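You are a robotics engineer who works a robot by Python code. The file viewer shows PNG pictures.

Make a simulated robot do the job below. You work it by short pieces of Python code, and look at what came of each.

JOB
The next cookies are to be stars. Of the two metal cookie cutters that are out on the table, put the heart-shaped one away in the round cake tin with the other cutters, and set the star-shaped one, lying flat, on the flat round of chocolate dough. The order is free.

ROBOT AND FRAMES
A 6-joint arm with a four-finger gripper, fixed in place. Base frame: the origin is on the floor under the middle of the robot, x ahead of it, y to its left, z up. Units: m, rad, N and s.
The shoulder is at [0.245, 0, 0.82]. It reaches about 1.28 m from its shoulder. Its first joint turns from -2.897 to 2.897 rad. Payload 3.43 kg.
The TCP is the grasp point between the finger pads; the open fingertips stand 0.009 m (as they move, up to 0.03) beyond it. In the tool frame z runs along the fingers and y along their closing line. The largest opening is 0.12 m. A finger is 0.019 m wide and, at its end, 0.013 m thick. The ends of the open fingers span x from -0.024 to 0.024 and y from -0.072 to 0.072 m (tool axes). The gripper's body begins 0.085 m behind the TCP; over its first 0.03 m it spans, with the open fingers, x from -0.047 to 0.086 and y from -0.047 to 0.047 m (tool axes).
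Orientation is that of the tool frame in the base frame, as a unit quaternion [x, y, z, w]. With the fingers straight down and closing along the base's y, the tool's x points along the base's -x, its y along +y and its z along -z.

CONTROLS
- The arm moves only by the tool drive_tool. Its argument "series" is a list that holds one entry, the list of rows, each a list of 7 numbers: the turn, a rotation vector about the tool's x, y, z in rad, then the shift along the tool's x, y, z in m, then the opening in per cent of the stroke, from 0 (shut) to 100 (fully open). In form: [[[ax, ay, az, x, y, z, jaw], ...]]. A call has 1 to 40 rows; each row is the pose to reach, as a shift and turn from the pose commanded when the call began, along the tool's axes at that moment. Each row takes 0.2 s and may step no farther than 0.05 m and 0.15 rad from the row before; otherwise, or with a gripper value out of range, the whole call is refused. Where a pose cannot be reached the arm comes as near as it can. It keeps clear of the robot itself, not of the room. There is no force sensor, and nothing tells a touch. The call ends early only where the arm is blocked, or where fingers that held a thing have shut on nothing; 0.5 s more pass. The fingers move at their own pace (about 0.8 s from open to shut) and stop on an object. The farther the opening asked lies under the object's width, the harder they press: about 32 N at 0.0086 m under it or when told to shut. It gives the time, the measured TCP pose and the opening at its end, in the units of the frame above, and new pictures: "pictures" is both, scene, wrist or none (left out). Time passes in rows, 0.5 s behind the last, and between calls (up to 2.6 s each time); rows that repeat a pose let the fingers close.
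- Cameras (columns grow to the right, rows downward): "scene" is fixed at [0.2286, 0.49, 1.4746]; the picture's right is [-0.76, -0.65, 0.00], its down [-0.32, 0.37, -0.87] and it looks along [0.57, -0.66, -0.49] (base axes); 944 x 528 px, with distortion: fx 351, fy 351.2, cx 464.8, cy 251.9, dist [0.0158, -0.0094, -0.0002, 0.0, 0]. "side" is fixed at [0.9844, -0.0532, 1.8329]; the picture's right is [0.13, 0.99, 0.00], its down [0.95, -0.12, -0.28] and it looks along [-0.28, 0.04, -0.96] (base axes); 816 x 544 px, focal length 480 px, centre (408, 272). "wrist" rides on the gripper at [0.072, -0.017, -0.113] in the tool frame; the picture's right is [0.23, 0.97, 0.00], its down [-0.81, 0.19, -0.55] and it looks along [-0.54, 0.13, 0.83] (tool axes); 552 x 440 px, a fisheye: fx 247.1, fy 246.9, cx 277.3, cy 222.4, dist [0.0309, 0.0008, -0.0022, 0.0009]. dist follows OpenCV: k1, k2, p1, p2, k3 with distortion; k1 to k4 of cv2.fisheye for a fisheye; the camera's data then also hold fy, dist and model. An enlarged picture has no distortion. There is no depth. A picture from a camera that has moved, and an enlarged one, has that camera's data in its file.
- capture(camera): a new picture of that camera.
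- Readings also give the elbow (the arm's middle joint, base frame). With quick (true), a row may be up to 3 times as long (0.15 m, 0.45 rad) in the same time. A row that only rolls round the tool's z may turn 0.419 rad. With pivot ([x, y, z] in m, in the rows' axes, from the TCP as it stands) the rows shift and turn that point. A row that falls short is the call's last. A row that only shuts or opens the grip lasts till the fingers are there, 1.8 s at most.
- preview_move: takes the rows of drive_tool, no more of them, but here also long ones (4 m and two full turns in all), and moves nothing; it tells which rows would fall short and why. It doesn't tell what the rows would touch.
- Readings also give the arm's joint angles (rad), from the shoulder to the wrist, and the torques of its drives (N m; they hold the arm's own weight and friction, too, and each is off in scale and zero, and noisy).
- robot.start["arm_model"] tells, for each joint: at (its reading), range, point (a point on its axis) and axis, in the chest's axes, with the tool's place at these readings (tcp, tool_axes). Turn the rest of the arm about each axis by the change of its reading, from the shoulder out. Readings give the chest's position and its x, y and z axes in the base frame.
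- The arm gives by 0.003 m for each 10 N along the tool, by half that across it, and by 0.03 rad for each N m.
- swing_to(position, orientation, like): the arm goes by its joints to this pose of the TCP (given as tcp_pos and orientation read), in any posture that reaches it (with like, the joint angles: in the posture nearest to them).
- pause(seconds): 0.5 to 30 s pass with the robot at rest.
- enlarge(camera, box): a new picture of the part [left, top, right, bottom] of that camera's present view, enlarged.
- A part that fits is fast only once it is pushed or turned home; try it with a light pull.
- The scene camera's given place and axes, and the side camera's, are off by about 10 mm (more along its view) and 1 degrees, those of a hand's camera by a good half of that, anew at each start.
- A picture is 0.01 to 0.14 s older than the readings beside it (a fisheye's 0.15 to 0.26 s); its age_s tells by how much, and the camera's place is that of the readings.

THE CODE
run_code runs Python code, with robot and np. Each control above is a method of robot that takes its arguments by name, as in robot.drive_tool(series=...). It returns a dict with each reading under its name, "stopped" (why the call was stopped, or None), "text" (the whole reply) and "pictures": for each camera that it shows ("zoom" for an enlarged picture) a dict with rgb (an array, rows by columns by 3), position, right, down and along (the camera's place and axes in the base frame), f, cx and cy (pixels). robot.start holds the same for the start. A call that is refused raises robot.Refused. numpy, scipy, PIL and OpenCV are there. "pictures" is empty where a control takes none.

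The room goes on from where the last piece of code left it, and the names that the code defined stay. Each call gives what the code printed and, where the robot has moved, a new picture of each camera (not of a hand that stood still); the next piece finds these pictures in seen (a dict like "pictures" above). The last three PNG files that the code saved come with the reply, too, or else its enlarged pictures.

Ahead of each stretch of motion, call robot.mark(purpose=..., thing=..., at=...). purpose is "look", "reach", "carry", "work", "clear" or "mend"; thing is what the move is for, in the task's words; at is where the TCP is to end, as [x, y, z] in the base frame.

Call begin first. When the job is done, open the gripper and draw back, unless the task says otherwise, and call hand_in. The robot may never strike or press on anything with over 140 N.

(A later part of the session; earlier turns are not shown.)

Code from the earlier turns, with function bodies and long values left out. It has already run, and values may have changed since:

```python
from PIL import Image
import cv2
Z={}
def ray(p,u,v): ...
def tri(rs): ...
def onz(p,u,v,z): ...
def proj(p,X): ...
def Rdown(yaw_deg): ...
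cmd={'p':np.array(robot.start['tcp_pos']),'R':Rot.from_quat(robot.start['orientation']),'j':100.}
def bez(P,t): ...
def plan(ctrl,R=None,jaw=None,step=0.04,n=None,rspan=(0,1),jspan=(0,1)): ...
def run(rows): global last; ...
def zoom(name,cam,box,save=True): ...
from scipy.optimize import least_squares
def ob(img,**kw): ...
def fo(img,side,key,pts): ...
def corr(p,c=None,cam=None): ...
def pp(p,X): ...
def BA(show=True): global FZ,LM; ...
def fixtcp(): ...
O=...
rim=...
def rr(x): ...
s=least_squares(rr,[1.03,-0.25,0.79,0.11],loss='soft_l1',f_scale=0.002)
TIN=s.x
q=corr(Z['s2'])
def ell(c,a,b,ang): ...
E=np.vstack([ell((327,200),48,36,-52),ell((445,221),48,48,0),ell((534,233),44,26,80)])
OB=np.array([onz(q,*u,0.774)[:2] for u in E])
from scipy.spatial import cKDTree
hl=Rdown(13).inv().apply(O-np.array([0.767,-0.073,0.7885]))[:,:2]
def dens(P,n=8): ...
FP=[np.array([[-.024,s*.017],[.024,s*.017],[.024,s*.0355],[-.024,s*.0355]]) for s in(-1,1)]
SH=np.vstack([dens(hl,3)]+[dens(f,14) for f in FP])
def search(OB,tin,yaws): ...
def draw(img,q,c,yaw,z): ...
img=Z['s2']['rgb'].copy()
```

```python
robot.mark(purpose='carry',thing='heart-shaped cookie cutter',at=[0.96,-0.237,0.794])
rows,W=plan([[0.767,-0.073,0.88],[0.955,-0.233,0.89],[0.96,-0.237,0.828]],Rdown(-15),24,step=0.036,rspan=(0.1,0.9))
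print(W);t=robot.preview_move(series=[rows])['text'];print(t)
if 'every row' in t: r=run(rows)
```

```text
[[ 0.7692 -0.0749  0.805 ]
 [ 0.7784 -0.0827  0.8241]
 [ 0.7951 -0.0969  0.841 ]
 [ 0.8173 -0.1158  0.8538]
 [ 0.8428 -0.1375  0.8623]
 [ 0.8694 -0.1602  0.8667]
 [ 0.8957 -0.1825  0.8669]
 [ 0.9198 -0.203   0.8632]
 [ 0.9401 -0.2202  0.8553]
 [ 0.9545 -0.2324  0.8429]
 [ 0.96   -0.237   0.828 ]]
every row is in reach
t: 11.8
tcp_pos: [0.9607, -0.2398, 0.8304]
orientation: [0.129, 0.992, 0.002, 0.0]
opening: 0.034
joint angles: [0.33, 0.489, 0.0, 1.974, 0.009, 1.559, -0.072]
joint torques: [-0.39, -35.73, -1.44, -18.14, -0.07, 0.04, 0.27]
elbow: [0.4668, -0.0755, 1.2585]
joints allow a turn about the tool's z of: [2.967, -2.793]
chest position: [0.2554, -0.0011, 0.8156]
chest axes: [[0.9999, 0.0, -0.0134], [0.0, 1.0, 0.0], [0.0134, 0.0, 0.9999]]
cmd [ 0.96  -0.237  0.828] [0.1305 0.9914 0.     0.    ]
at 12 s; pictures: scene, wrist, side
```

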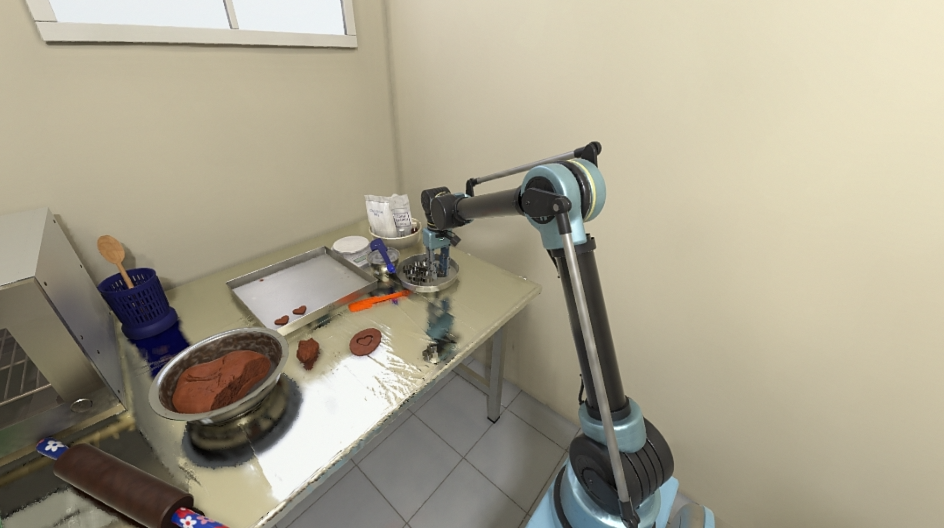

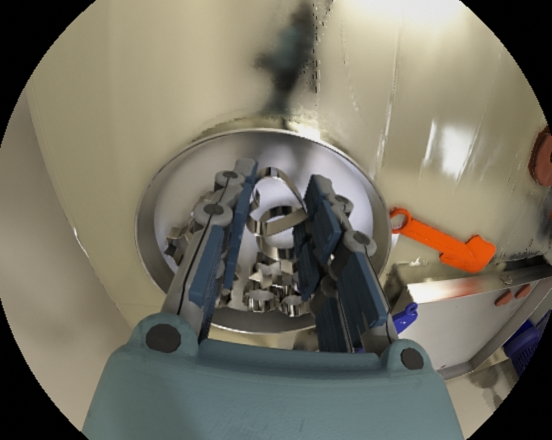

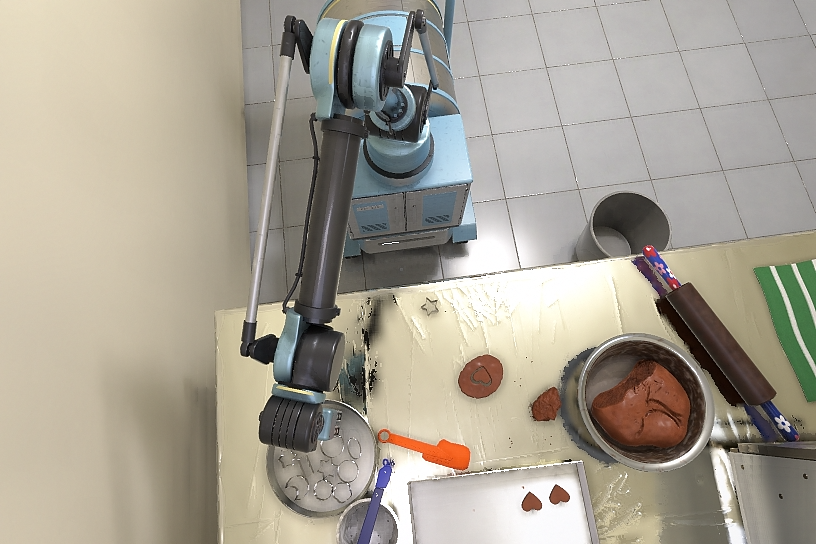

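```python
zoom('wh5','wrist',[170,90,390,310]);zoom('cg5','scene',[385,235,465,305]);zoom('sg5','side',[265,385,375,485])
```

```text
wh5 (552, 552, 3) 526.7 268.1 338.4
cg5 (523, 944, 3) 2627.9 769.7 126.1
sg5 (544, 816, 3) 2608.8 886.7 -614.7
at 12 s; pictures: wh5.png, cg5.png, sg5.png
```

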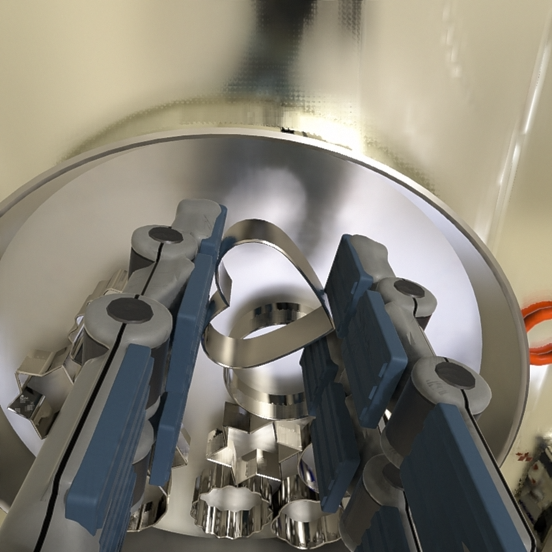

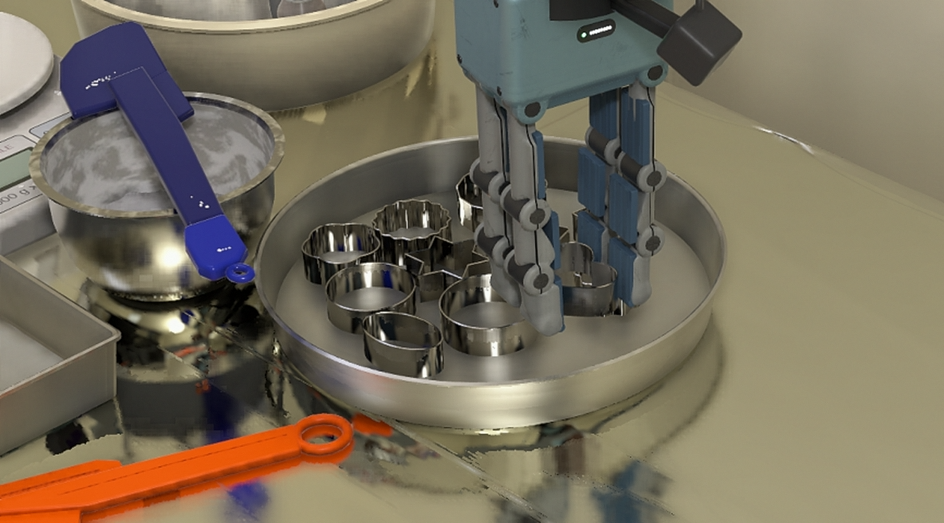

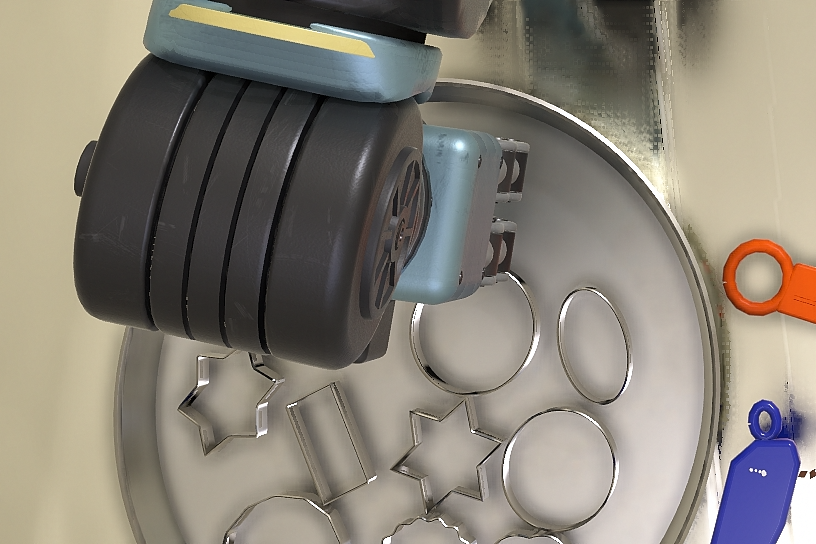

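```python
zoom('wh5b','wrist',[225,195,335,325]);zoom('wo5','wrist',[360,180,450,270],save=False)
zoom('wh5c','wrist',[125,90,405,340],save=False)
fixtcp();print(Z['wh5']['tcp'])
p=corr(Z['wh5c'])
img=cv2.resize(p['rgb'],None,fx=2,fy=2,interpolation=cv2.INTER_CUBIC)
t=np.linspace(0,2*np.pi,120)
for X in np.vstack([np.c_[OB,np.full(len(OB),0.774)],np.c_[TIN[0]+TIN[3]*np.cos(t),TIN[1]+TIN[3]*np.sin(t),np.full(120,TIN[2])],np.c_[TIN[0]+.1066*np.cos(t),TIN[1]+.1066*np.sin(t),np.full(120,0.759)],LM['orange']]):
    u=pp(p,X)*2;cv2.circle(img,(int(u[0]),int(u[1])),1,(0,255,0),-1)
Image.fromarray(img).save('o.png')
Image.fromarray(Z['wo5']['rgb']).save('wo5.png')
```

```text
wh5b (552, 552, 3) 985.9 263.8 111.5
wo5 (552, 552, 3) 1129.8 -391.6 261.2
wh5c (552, 552, 3) 393.6 306.2 293.5
[ 0.9597 -0.2383  0.8306]
at 12 s; pictures: wh5b.png, o.png, wo5.png
```

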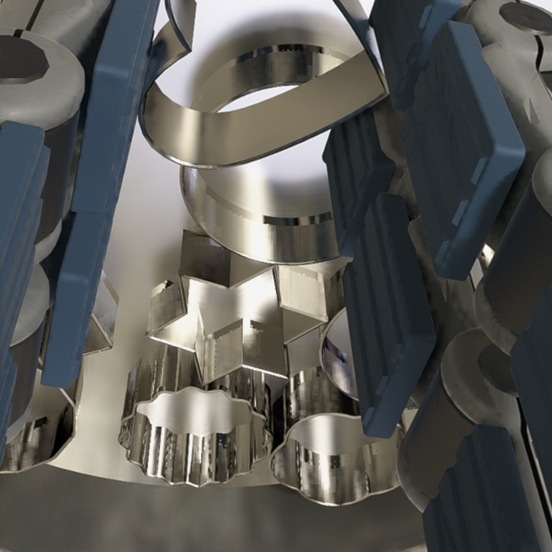

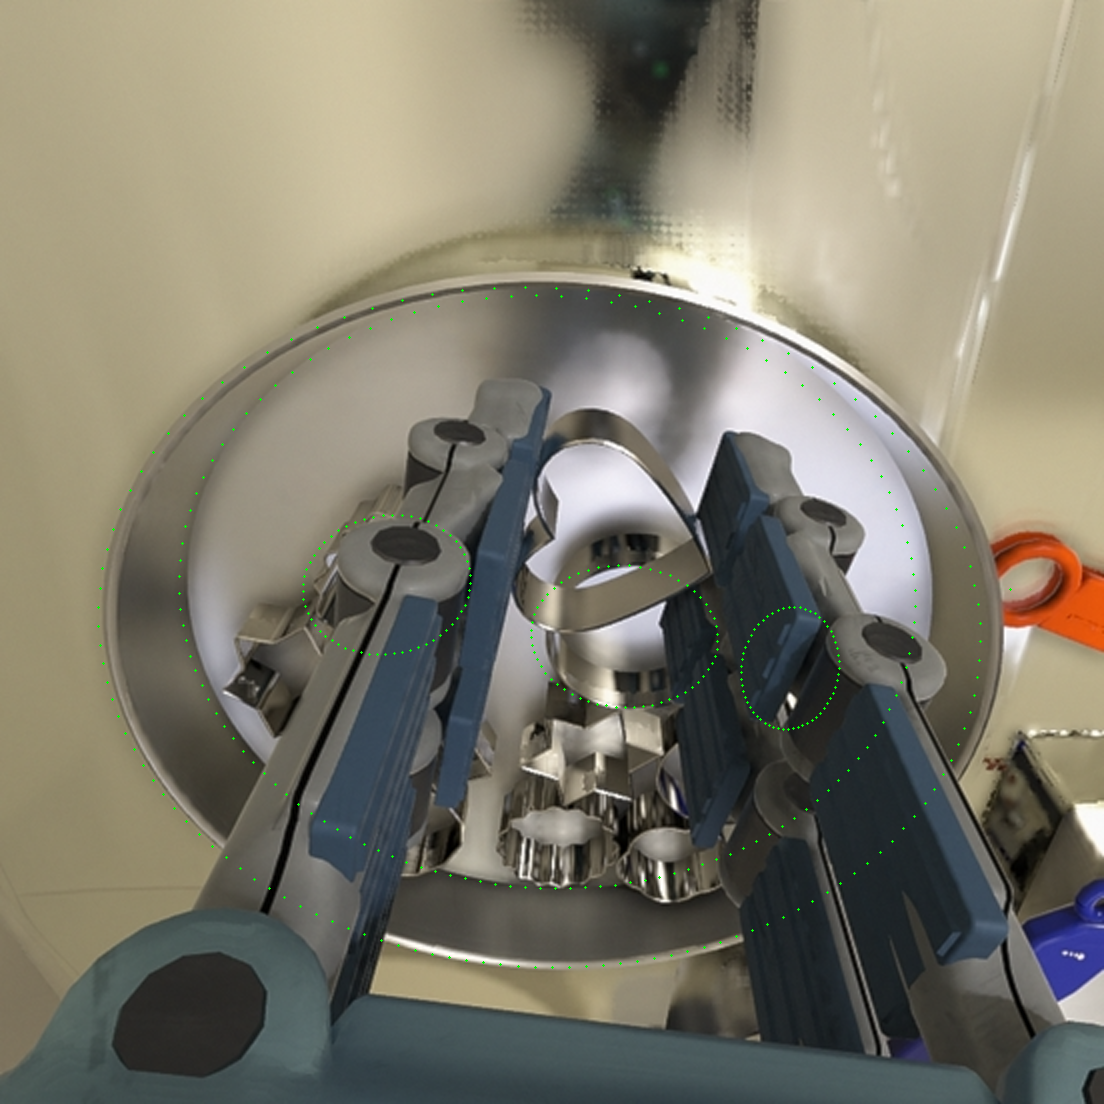

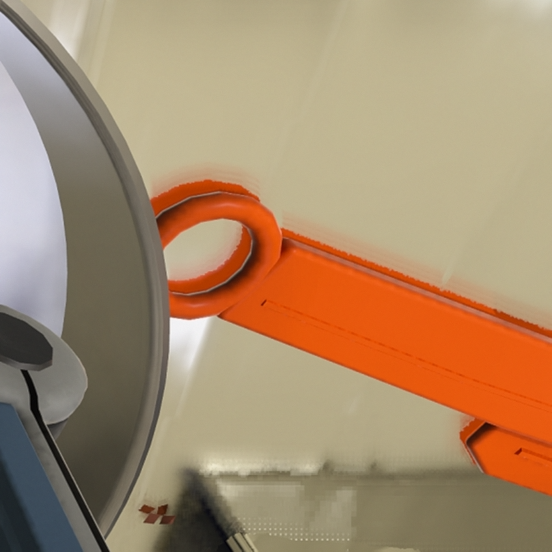

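```python
A=[(466,397),(503,440),(484,501),(426,514),(391,471),(410,410)];B=[(272,267),(328,321),(288,376),(202,385),(146,335),(178,274)]
pa,pb=corr(Z['sg5']),corr(Z['wh5b'])
for a,b in zip(A,B): print(tri([ray(pa,*a),ray(pb,*b)])[0],onz(pb,*b,0.773)-onz(pa,*a,0.773))
rw=np.array([(104,610),(150,460),(300,325),(560,272),(800,333),(930,437),(1002,600),(970,755),(720,945),(560,968),(400,942),(200,830)])/2
def rr2(x): return np.array([np.linalg.norm(onz(p,*u,x[2])[:2]-x[:2])-0.1153 for u in rw])
s=least_squares(rr2,TIN[:3]);print('rim',s.x,rr2(s.x));TIN2=s.x
fw=np.array([(188,580),(215,460),(215,690),(265,755),(932,600),(900,470),(500,882)])/2
def rr3(x): return np.array([np.linalg.norm(onz(p,*u,x[2])[:2]-x[:2])-0.1066 for u in fw])
s=least_squares(rr3,TIN[:3]);print('floor',s.x,rr3(s.x))
print('circle foot',np.array([onz(pb,*u,0.758) for u in [(235,58),(290,45),(325,48),(295,214),(230,203)]]))
print('circle top',np.array([onz(pb,*u,0.773) for u in [(235,99),(290,84),(180,185),(230,248),(295,264)]]))
print(OB[60:120].mean(0),OB[60:120].min(0),OB[60:120].max(0))
```

```text
[ 1.036  -0.2387  0.7758] [ 0.0013  0.0038 -0.    ]
[ 1.053  -0.2258  0.7764] [ 0.0019  0.0043 -0.    ]
[ 1.0739 -0.2354  0.7742] [ 0.0001  0.0037 -0.    ]
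[ 1.0756 -0.2572  0.7748] [0.001  0.0043 0.    ]
[ 1.059  -0.2697  0.7733] [-0.0003  0.0037 -0.    ]
[ 1.038  -0.2604  0.7749] [ 0.001   0.0037 -0.    ]
rim [ 1.0296 -0.2529  0.7861] [-0.0001 -0.0004  0.0001 -0.0003  0.      0.0001  0.0004 -0.0002 -0.0004
  0.0004 -0.0007  0.0008]
floor [ 1.0288 -0.2524  0.76  ] [ 0.0002  0.0007  0.0002 -0.0017 -0.0001 -0.0003  0.0009]
circle foot [[ 0.9907 -0.244   0.758 ]
 [ 0.9878 -0.2321  0.758 ]
 [ 0.9888 -0.2245  0.758 ]
 [ 1.0346 -0.2311  0.758 ]
 [ 1.0307 -0.2467  0.758 ]]
circle top [[ 0.9917 -0.2439  0.773 ]
 [ 0.9884 -0.2326  0.773 ]
 [ 1.0135 -0.2567  0.773 ]
 [ 1.0318 -0.2465  0.773 ]
 [ 1.0371 -0.2318  0.773 ]]
[ 1.0119 -0.2347] [ 0.9879 -0.2602] [ 1.0357 -0.2099]
at 12 s; pictures: none, as the robot has not moved
```

```python
robot.mark(purpose='carry',thing='heart-shaped cookie cutter',at=[0.959,-0.2325,0.792])
rows,W=plan([[0.959,-0.2325,0.822],[0.959,-0.2325,0.81],[0.959,-0.2325,0.792]],Rdown(-15),24,n=4)
r=run(rows)
zoom('wh6','wrist',[170,100,390,320]);zoom('cg6','scene',[400,245,470,305]);zoom('sg6','side',[295,390,375,465])
```

```text
t: 13.1
tcp_pos: [0.958, -0.2335, 0.7946]
orientation: [0.129, 0.992, 0.002, 0.0]
opening: 0.034
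joint angles: [0.323, 0.515, 0.0, 2.049, 0.009, 1.559, -0.065]
joint torques: [0.82, -36.01, -1.05, -17.68, -0.06, 0.0, 0.18]
elbow: [0.4751, -0.0762, 1.2502]
joints allow a turn about the tool's z of: [2.967, -2.967]
chest position: [0.2555, -0.0011, 0.8156]
chest axes: [[0.9999, 0.0, -0.0134], [0.0, 1.0, 0.0], [0.0134, 0.0, 0.9999]]
cmd [ 0.959  -0.2325  0.792 ] [0.1305 0.9914 0.     0.    ]
wh6 (552, 552, 3) 535.0 267.9 311.0
cg6 (523, 944, 3) 3064.6 731.9 60.1
sg6 (544, 816, 3) 3478.4 937.5 -855.9
at 13 s; pictures: scene, wrist, side, wh6.png, cg6.png, sg6.png
```

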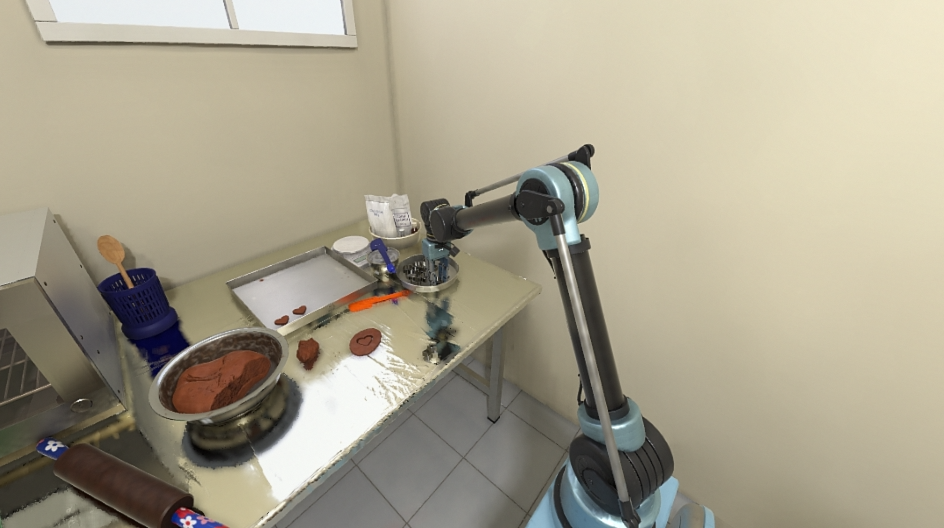

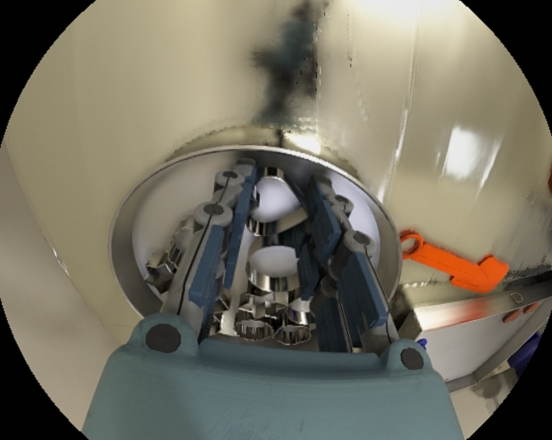

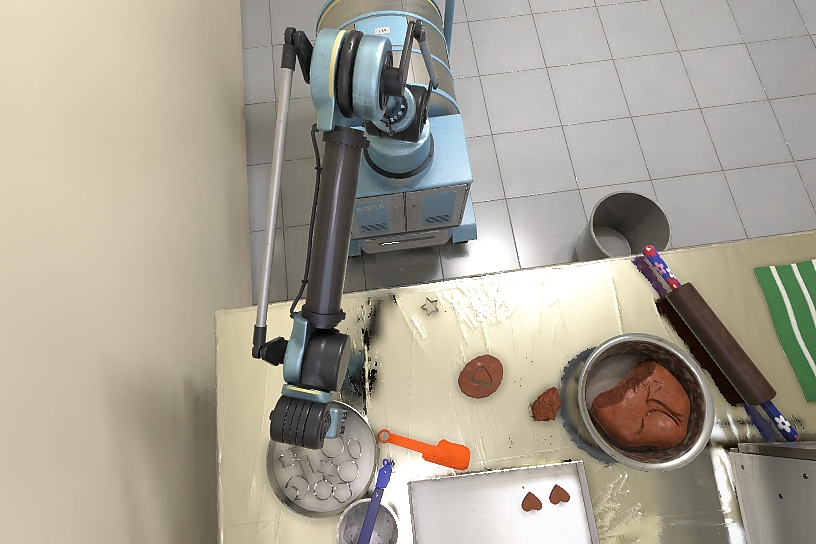

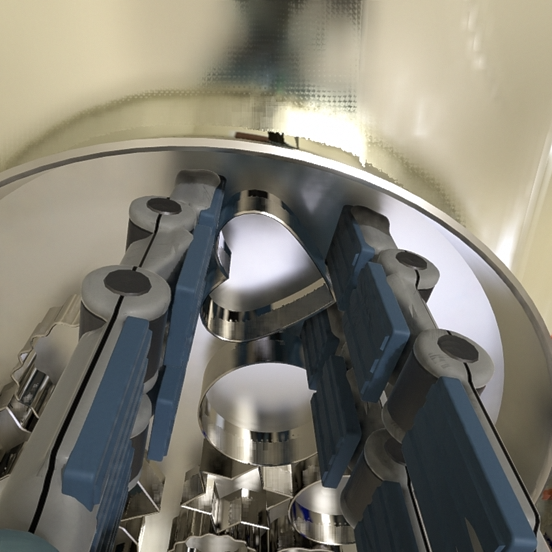

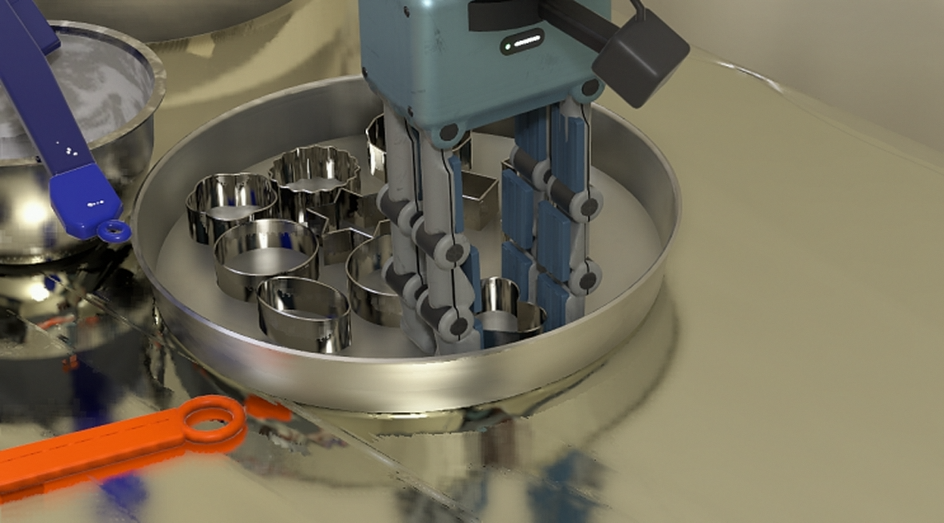

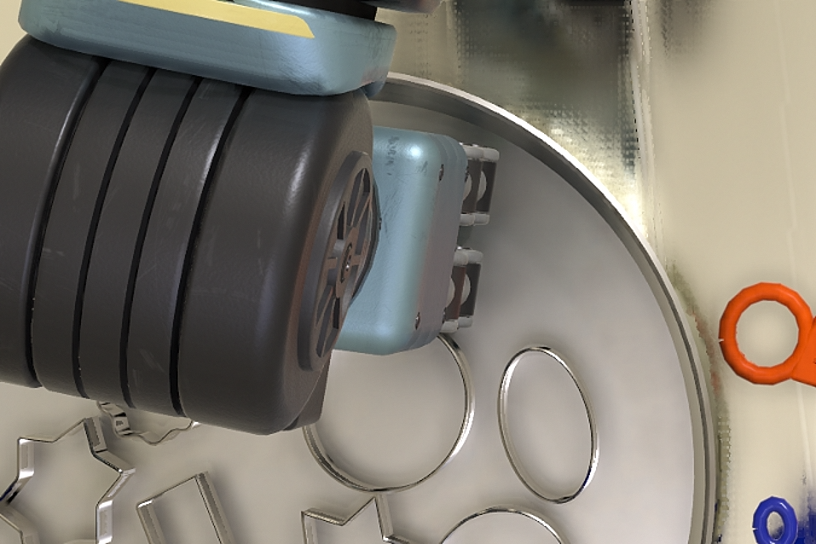

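```python
robot.mark(purpose='clear',thing='heart-shaped cookie cutter',at=[0.956,-0.23,0.842])
cmd['j']=36.
rows,W=plan([[0.959,-0.2325,0.82],[0.959,-0.2325,0.835],[0.956,-0.23,0.842]],Rdown(-15),36,n=3)
r=run([[0,0,0,0,0,0,36.]]+rows)
zoom('wh7','wrist',[170,90,390,310]);zoom('cg7','scene',[400,245,470,305])
```

```text
t: 14.6
tcp_pos: [0.956, -0.2293, 0.8432]
orientation: [0.129, 0.992, 0.002, -0.001]
opening: 0.0433
joint angles: [0.319, 0.468, 0.0, 1.955, 0.007, 1.56, -0.061]
joint torques: [0.21, -34.7, -1.46, -17.93, 0.0, 0.07, 0.19]
elbow: [0.4594, -0.0693, 1.2653]
joints allow a turn about the tool's z of: [2.967, -2.967]
chest position: [0.2554, -0.0011, 0.8156]
chest axes: [[0.9999, 0.0, -0.0134], [0.0, 1.0, 0.0], [0.0134, 0.0, 0.9999]]
cmd [ 0.956 -0.23   0.842] [0.1305 0.9914 0.     0.    ]
wh7 (552, 552, 3) 526.7 268.1 338.4
cg7 (523, 944, 3) 3064.6 731.9 60.1
at 15 s; pictures: scene, wrist, side, wh7.png, cg7.png
```

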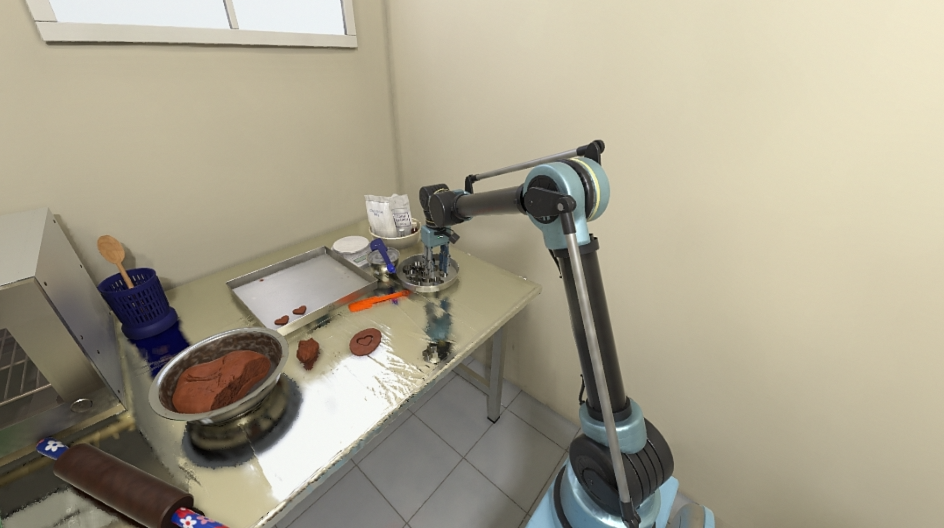

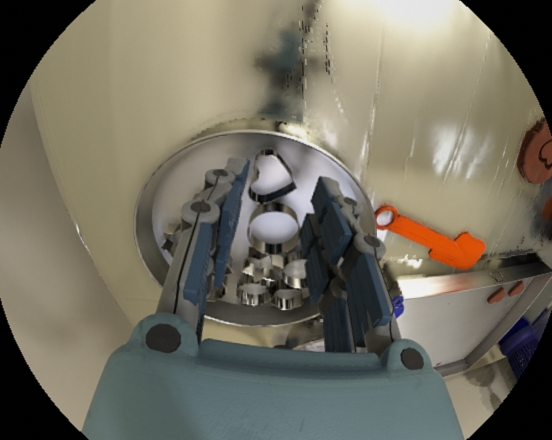

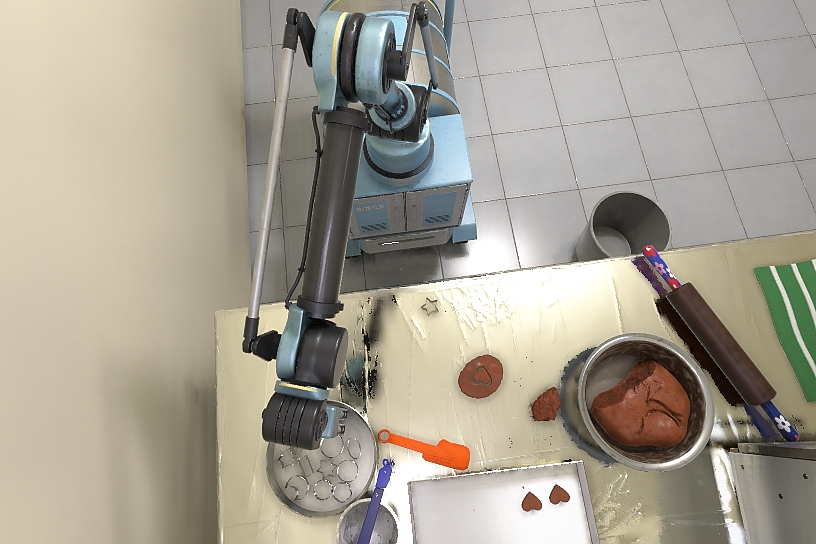

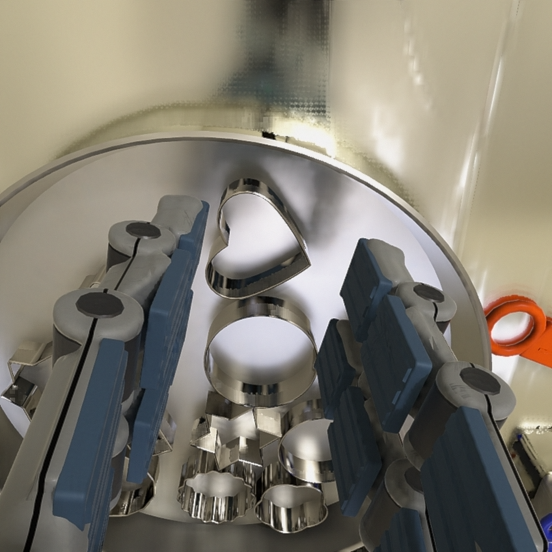

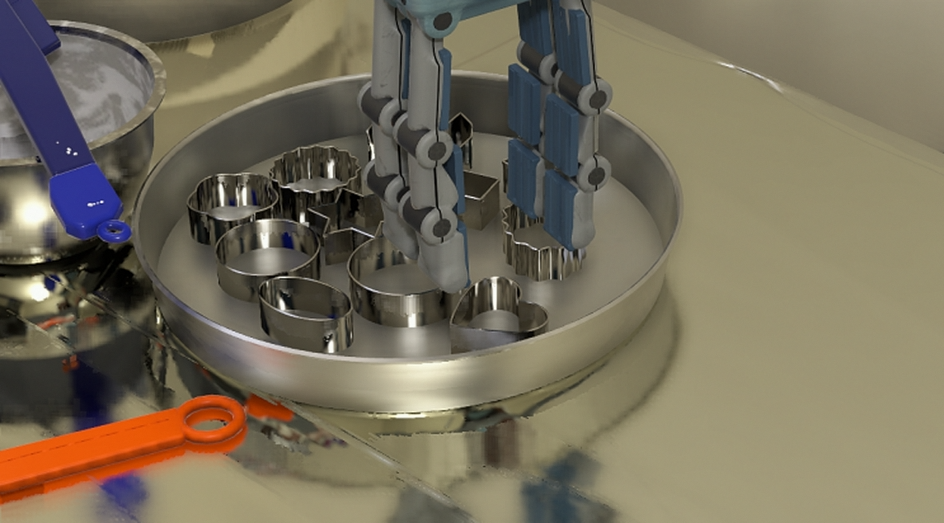

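```python
robot.mark(purpose='reach',thing='star-shaped cookie cutter',at=[0.737,0.0157,0.7895])
rows,W=plan([[0.90,-0.167,0.875],[0.745,0.007,0.87],[0.737,0.0157,0.816]],Rdown(-21),56,step=0.042)
print(W)
r=run(rows)
```

```text
[[ 0.9439 -0.2164  0.8479]
 [ 0.9271 -0.1975  0.8537]
 [ 0.9063 -0.1741  0.8583]
 [ 0.8822 -0.1471  0.8615]
 [ 0.8561 -0.1178  0.8627]
 [ 0.8294 -0.0878  0.8617]
 [ 0.8034 -0.0586  0.8584]
 [ 0.7796 -0.0319  0.8524]
 [ 0.7593 -0.0092  0.8437]
 [ 0.7441  0.0078  0.8315]
 [ 0.737   0.0157  0.816 ]]
t: 17.2
tcp_pos: [0.7369, 0.0151, 0.816]
orientation: [0.182, 0.983, 0.0, 0.004]
opening: 0.0677
joint angles: [-0.031, 0.023, 0.0, 2.168, -0.002, 1.552, 0.398]
joint torques: [0.37, -17.47, -1.19, -16.73, 0.08, 0.16, 0.24]
elbow: [0.2555, 0.0004, 1.3171]
joints allow a turn about the tool's z of: [2.618, -3.316]
chest position: [0.2554, -0.0011, 0.8156]
chest axes: [[0.9999, 0.0, -0.0134], [0.0, 1.0, 0.0], [0.0134, 0.0, 0.9999]]
cmd [0.737  0.0157 0.816 ] [0.1822 0.9833 0.     0.    ]
at 17 s; pictures: scene, wrist, side
```

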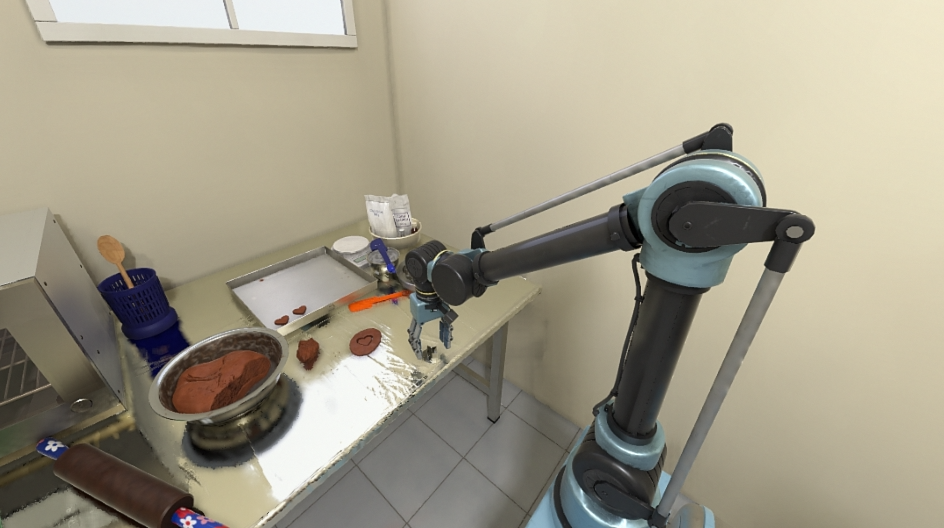

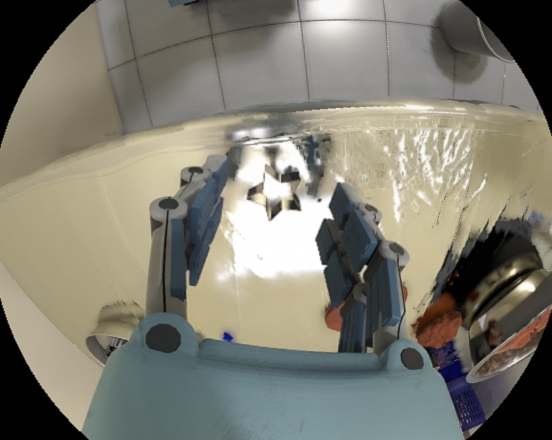

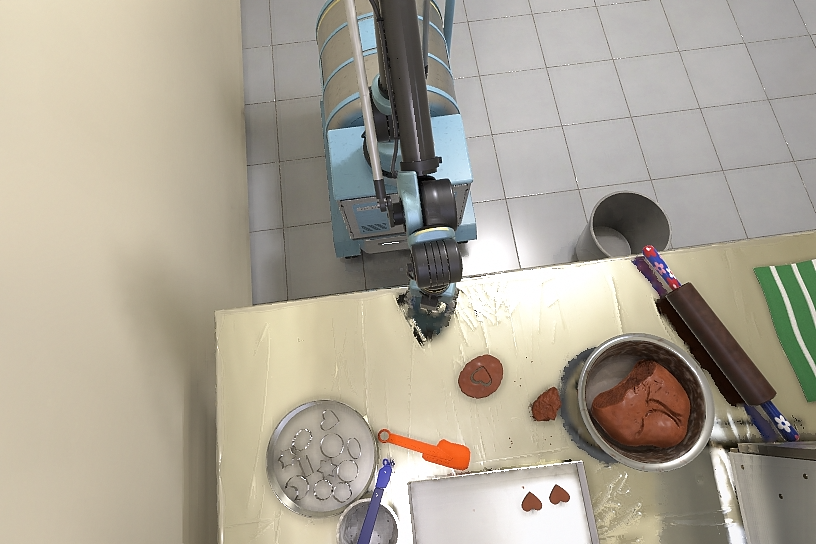

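```python
zoom('wh8','wrist',[200,120,360,280]);zoom('cg8','scene',[390,310,470,380]);zoom('sg8','side',[245,330,525,530])
```

```text
wh8 (552, 552, 3) 780.1 265.7 357.1
cg8 (523, 944, 3) 2631.2 732.5 -434.8
sg8 (544, 816, 3) 1304.4 470.6 -157.8
at 17 s; pictures: wh8.png, cg8.png, sg8.png
```

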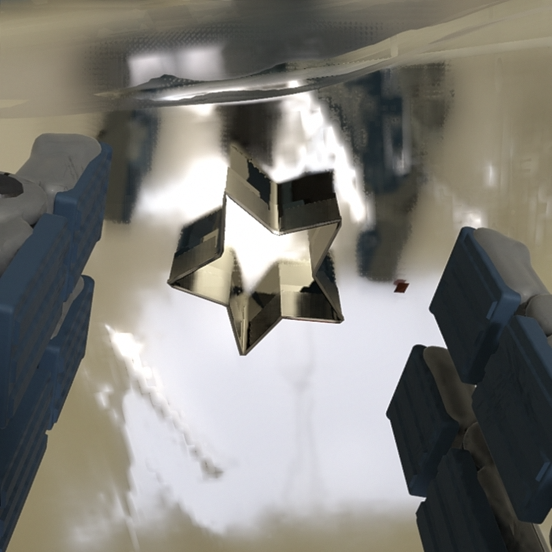

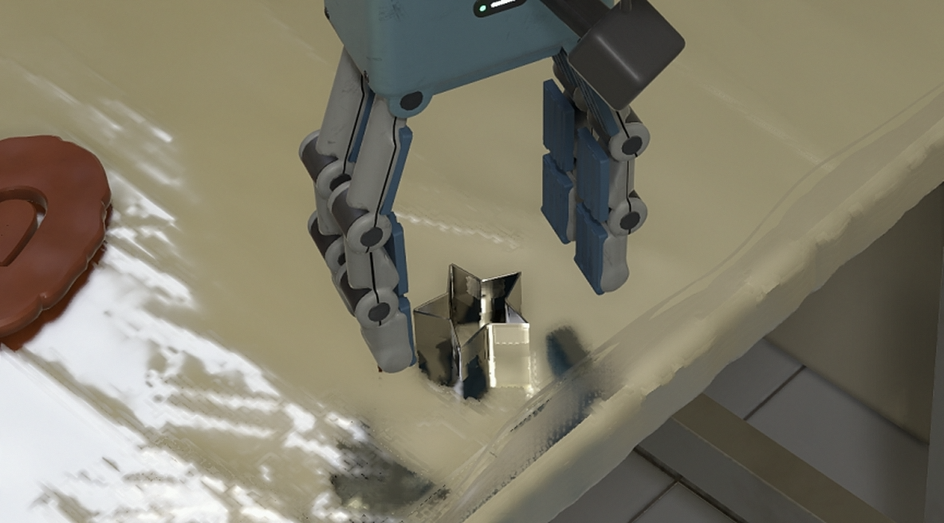

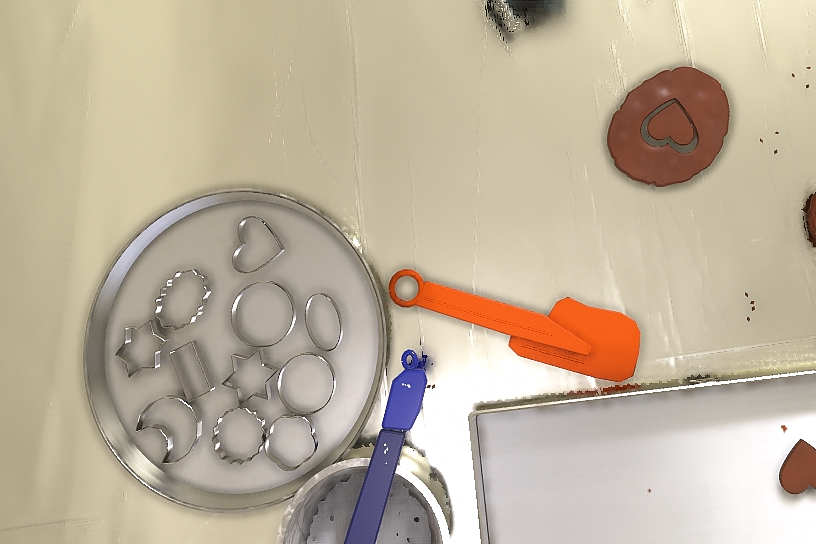

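```python
fixtcp();print(Z['wh8']['tcp'])
p=corr(Z['wh8'])
S=np.array([onz(p,*u,0.7715) for u in [(224,192),(341,219),(342,322),(242,355),(167,284)]])
print(S);print(cmd['R'].inv().apply(S-Z['wh8']['tcp']))
print('dough heart tip',tri([ray(corr(Z['s1']),536,361),ray(corr(Z['c1']),293,266),ray(corr(Z['wd1']),254,199)]))
print('dough heart notch',tri([ray(corr(Z['s1']),524,431),ray(corr(Z['c1']),269,211),ray(corr(Z['wd1']),175,262)]))
q1=corr(Z['s1'])
D=np.array([onz(q1,*u,0.764) for u in [(525,403),(430,420),(618,380),(550,312),(505,495)]]);print(D)
zoom('sd8','side',[445,345,515,410]);zoom('cd8','scene',[340,322,392,362])
```

```text
[0.7379 0.0159 0.816 ]
[[ 0.7215  0.0095  0.7715]
 [ 0.7309  0.0336  0.7715]
 [ 0.7568  0.0319  0.7715]
 [ 0.7629  0.0074  0.7715]
 [ 0.7415 -0.0067  0.7715]]
[[ 0.013  -0.0118  0.0445]
 [ 0.0129  0.014   0.0445]
 [-0.0119  0.0217  0.0445]
 [-0.0264  0.0009  0.0445]
 [-0.0115 -0.0199  0.0445]]
dough heart tip (array([0.8927, 0.1099, 0.7632]), [0.0003514206447833632, 0.0005423992018817859, 0.0007853303884320555])
dough heart notch (array([0.9276, 0.0973, 0.7643]), [0.00019159514473876156, 0.00016825110875188173, 0.0002973235949488134])
[[0.9137 0.1003 0.764 ]
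 [0.9156 0.0496 0.764 ]
 [0.9086 0.1507 0.764 ]
 [0.8689 0.1217 0.764 ]
 [0.9583 0.0819 0.764 ]]
sd8 (544, 816, 3) 4013.5 -194.6 -611.0
cd8 (523, 944, 3) 4600.2 1764.0 -916.8
at 17 s; pictures: sd8.png, cd8.png
```

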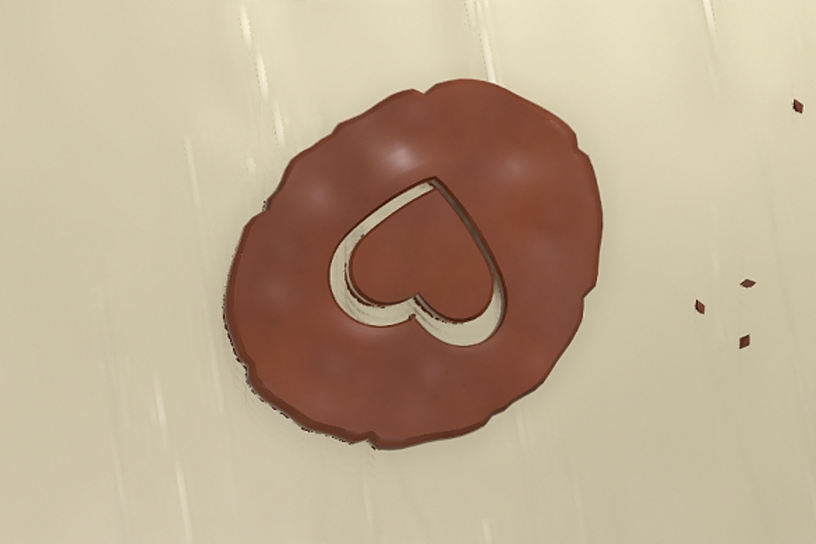

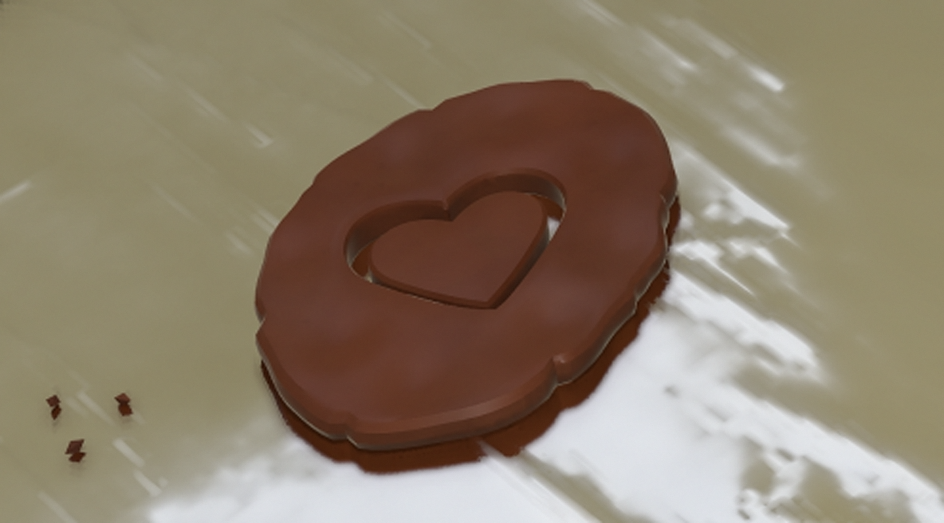

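```python
robot.mark(purpose='reach',thing='star-shaped cookie cutter',at=[0.7355,0.0172,0.7895])
rows,W=plan([[0.7355,0.0172,0.7895]],Rdown(-21.4),48,n=3)
rows.append(rows[-1][:6]+[30.])
r=run(rows)
zoom('wh9','wrist',[200,140,360,300]);zoom('cg9','scene',[390,315,470,385])
```

```text
t: 18.7
tcp_pos: [0.7345, 0.0153, 0.7916]
orientation: [0.186, 0.982, 0.0, 0.002]
opening: 0.0426
joint angles: [-0.033, 0.059, 0.0, 2.238, -0.002, 1.555, 0.408]
joint torques: [-0.48, -18.21, -0.95, -15.59, -0.09, 0.06, 0.25]
elbow: [0.2738, -0.0018, 1.3163]
joints allow a turn about the tool's z of: [2.443, -3.316]
chest position: [0.2554, -0.0011, 0.8156]
chest axes: [[0.9999, 0.0, -0.0133], [0.0, 1.0, 0.0], [0.0133, 0.0, 0.9999]]
cmd [0.7355 0.0172 0.7895] [0.1857 0.9826 0.     0.    ]
wh9 (552, 552, 3) 795.5 266.0 284.7
cg9 (523, 944, 3) 2631.2 732.5 -472.1
at 19 s; pictures: scene, wrist, side, wh9.png, cg9.png
```

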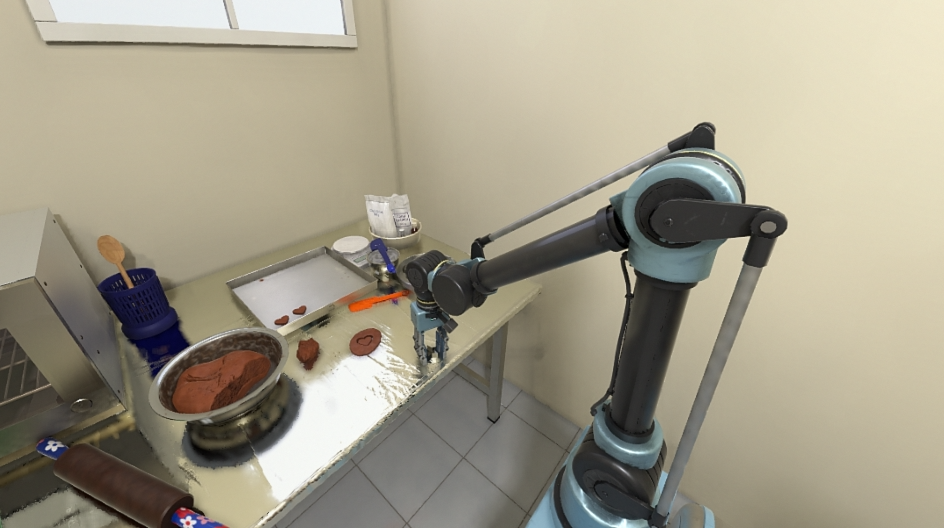

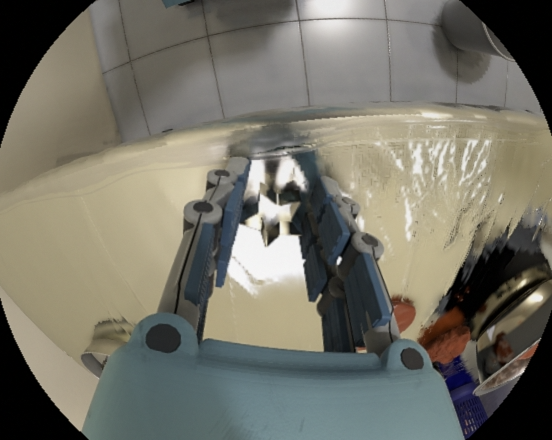

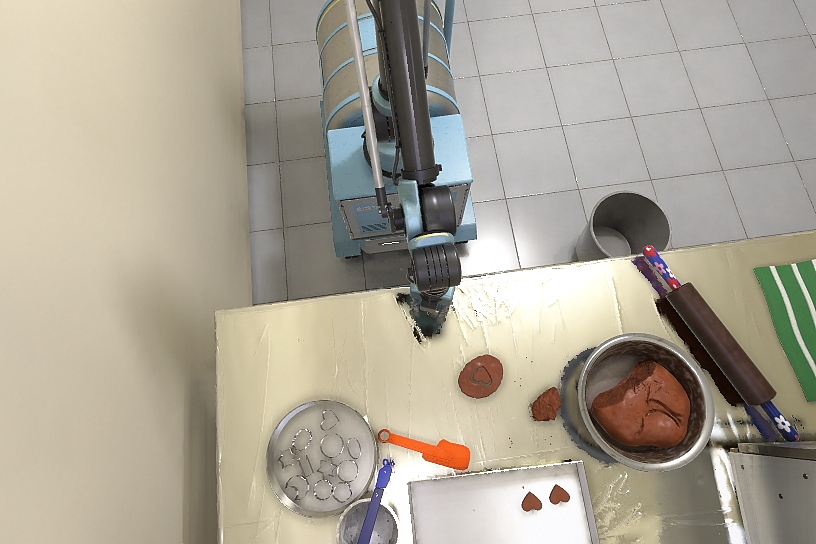

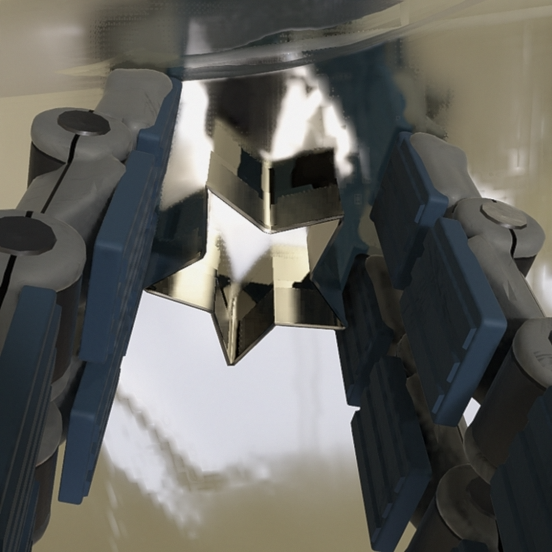

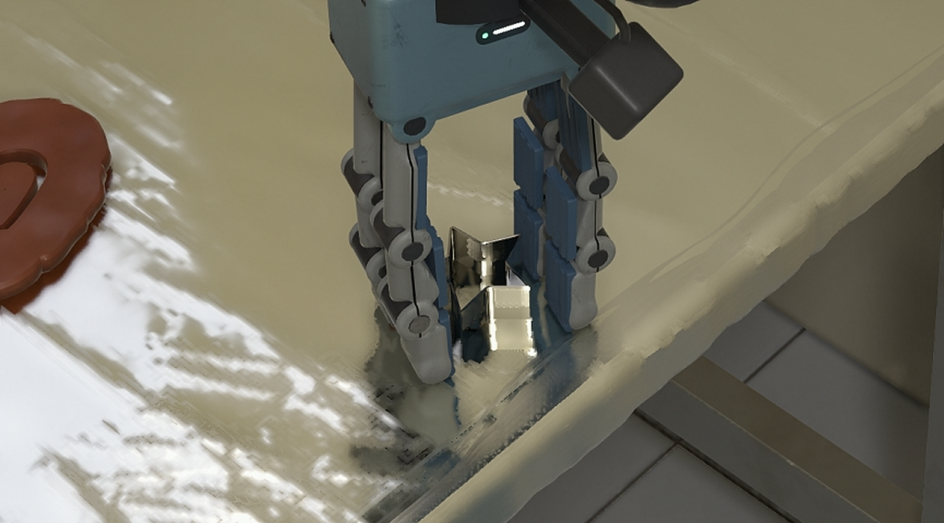

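```python
fixtcp();print(Z['wh9']['tcp'])
p=corr(Z['wh9'])
S=np.array([onz(p,*u,0.7715) for u in [(206,186),(343,215),(344,328),(231,365),(145,290)]])
SL=cmd['R'].inv().apply(S-Z['wh9']['tcp'])[:,:2];sc=SL.mean(0);print(SL,sc)
pts=[]
for a,b in zip(SL,np.roll(SL,-1,0)):
    m=(a+b)/2-sc;pts+=[a-sc,m/np.linalg.norm(m)*0.0111]
SP=np.array(pts);SD=dens(SP,8)
qd=corr(Z['sd8'])
DO=np.float32([onz(qd,*u,0.764)[:2] for u in [(470,81),(520,95),(572,128),(590,160),(601,220),(595,285),(578,325),(542,383),(487,418),(440,435),(380,440),(320,425),(255,385),(234,330),(235,280),(248,228),(292,163),(342,126),(410,94)]])
DH=np.float32([onz(qd,*u,0.764)[:2] for u in [(436,176),(470,210),(495,250),(507,295),(500,330),(470,347),(440,342),(414,320),(385,327),(350,318),(330,290),(332,255),(355,222),(395,195)]])
out=[]
for yaw in [-35,-28,-21,-14,-7]:
    R2=Rdown(yaw).as_matrix()[:2,:2];Sd=SD@R2.T
    for x in np.arange(0.885,0.945,0.002):
        for y in np.arange(0.07,0.135,0.002):
            P=Sd+[x,y]
            e=min(cv2.pointPolygonTest(DO*1000,tuple(map(float,u*1000)),True) for u in P[::8])
            if e<4: continue
            sup=np.float32([u for u in P if cv2.pointPolygonTest(DH*1000,tuple(map(float,u*1000)),True)<-1.5])
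            if len(sup)<3: continue
            m=cv2.pointPolygonTest(cv2.convexHull(sup*1000),(x*1000,y*1000),True)
            out.append((min(m,e-3),m,e,yaw,x,y,np.hypot(x-.9137,y-.1003)))
out=np.array(sorted(out,reverse=True));print(out[:20])
img=Z['sd8']['rgb'].copy()
for o,c in zip(out[:3],[(0,255,0),(255,255,0),(0,255,255)]):
    P=SP@Rdown(o[3]).as_matrix()[:2,:2].T+o[4:6]
    cv2.polylines(img,[np.int32([pp(qd,np.r_[u,0.764]) for u in P])],True,c,1)
Image.fromarray(img).save('o.png')
print('inner heart',tri([ray(qd,417,293),ray(corr(Z['cd8']),452,221),ray(corr(Z['wd1']),186,252)]))
```

```text
[0.7357 0.0158 0.7912]
[[ 0.0086 -0.0134]
 [ 0.0086  0.013 ]
 [-0.0168  0.0207]
 [-0.0318  0.    ]
 [-0.0168 -0.0208]] [-0.0097 -0.0001]
[[  7.4971   7.4971  10.7531 -35.       0.921    0.084    0.0179]
 [  7.416    7.416   10.6748 -28.       0.921    0.084    0.0179]
 [  7.4102   7.4102  12.455  -35.       0.921    0.086    0.0161]
 [  7.3963   7.3963  18.7816 -21.       0.915    0.102    0.0021]
 [  7.3093   7.3954  10.3093 -28.       0.919    0.084    0.0171]
 [  7.3083   7.3083  13.1207 -14.       0.909    0.102    0.005 ]
 [  7.3034   7.3034  17.7093 -21.       0.915    0.104    0.0039]
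 [  7.2934   7.2934  18.1134 -14.       0.917    0.102    0.0037]
 [  7.2528   7.2528  17.9755 -14.       0.915    0.104    0.0039]
 [  7.2528   7.2528  14.9534 -21.       0.911    0.102    0.0032]
 [  7.2525   7.2525  18.4564 -28.       0.915    0.1      0.0013]
 [  7.2525   7.2525  17.4474 -21.       0.913    0.104    0.0038]
 [  7.2525   7.2525  18.2017 -21.       0.915    0.1      0.0013]
 [  7.2513   7.2513  16.2876 -21.       0.913    0.1      0.0008]
 [  7.2513   7.2513  15.5333 -21.       0.911    0.104    0.0046]
 [  7.2479   7.2479  17.1222 -28.       0.913    0.102    0.0018]
 [  7.2479   7.2479  18.7168 -14.       0.915    0.102    0.0021]
 [  7.2479   7.2479  16.8675 -21.       0.913    0.102    0.0018]
 [  7.2035   7.2035  10.6636 -28.       0.923    0.086    0.0171]
 [  7.1766   7.1766  10.3043 -35.       0.903    0.112    0.0159]]
inner heart (array([0.9218, 0.0994, 0.7635]), [0.0003373012441909237, 0.00036910921516826727, 0.000391837284772765])
at 19 s; pictures: o.png
```

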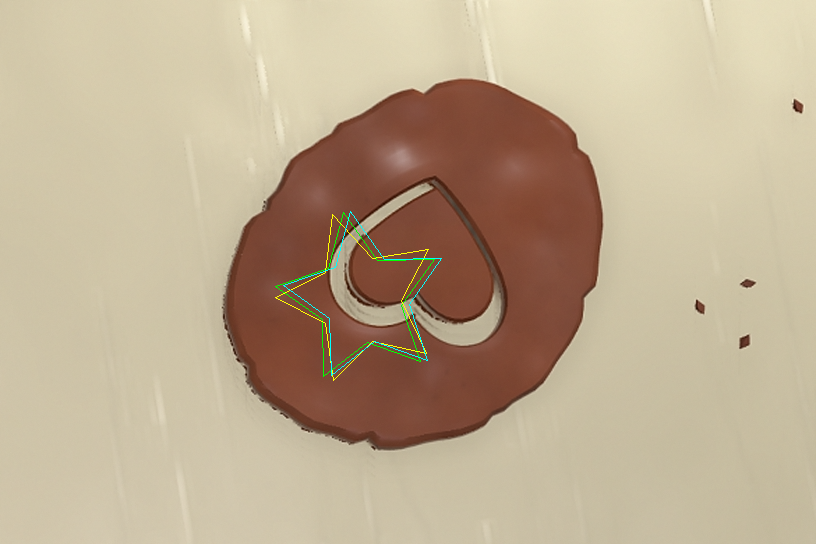

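```python
robot.mark(purpose='carry',thing='star-shaped cookie cutter',at=[0.904,0.1055,0.7975])
rows,W=plan([[0.7355,0.0172,0.85],[0.90,0.1035,0.865],[0.904,0.1055,0.815]],Rdown(-21.4),30,step=0.034)
print(W);r=run(rows)
```

```text
[[0.7392 0.0192 0.8046]
 [0.7529 0.0263 0.8204]
 [0.7747 0.0377 0.8327]
 [0.801  0.0516 0.8408]
 [0.8292 0.0663 0.8447]
 [0.8565 0.0806 0.8443]
 [0.8804 0.0932 0.8392]
 [0.8976 0.1022 0.8288]
 [0.904  0.1055 0.815 ]]
t: 21.0
tcp_pos: [0.9034, 0.1064, 0.8166]
orientation: [0.186, 0.982, 0.0, 0.002]
opening: 0.0426
joint angles: [-0.162, 0.342, 0.0, 2.086, -0.003, 1.555, 0.538]
joint torques: [0.4, -29.64, -0.79, -17.61, 0.06, 0.04, 0.2]
elbow: [0.4114, 0.0289, 1.2899]
joints allow a turn about the tool's z of: [2.443, -3.491]
chest position: [0.2554, -0.0011, 0.8156]
chest axes: [[0.9999, 0.0, -0.0134], [0.0, 1.0, 0.0], [0.0134, 0.0, 0.9999]]
cmd [0.904  0.1055 0.815 ] [0.1857 0.9826 0.     0.    ]
at 21 s; pictures: scene, wrist, side
```

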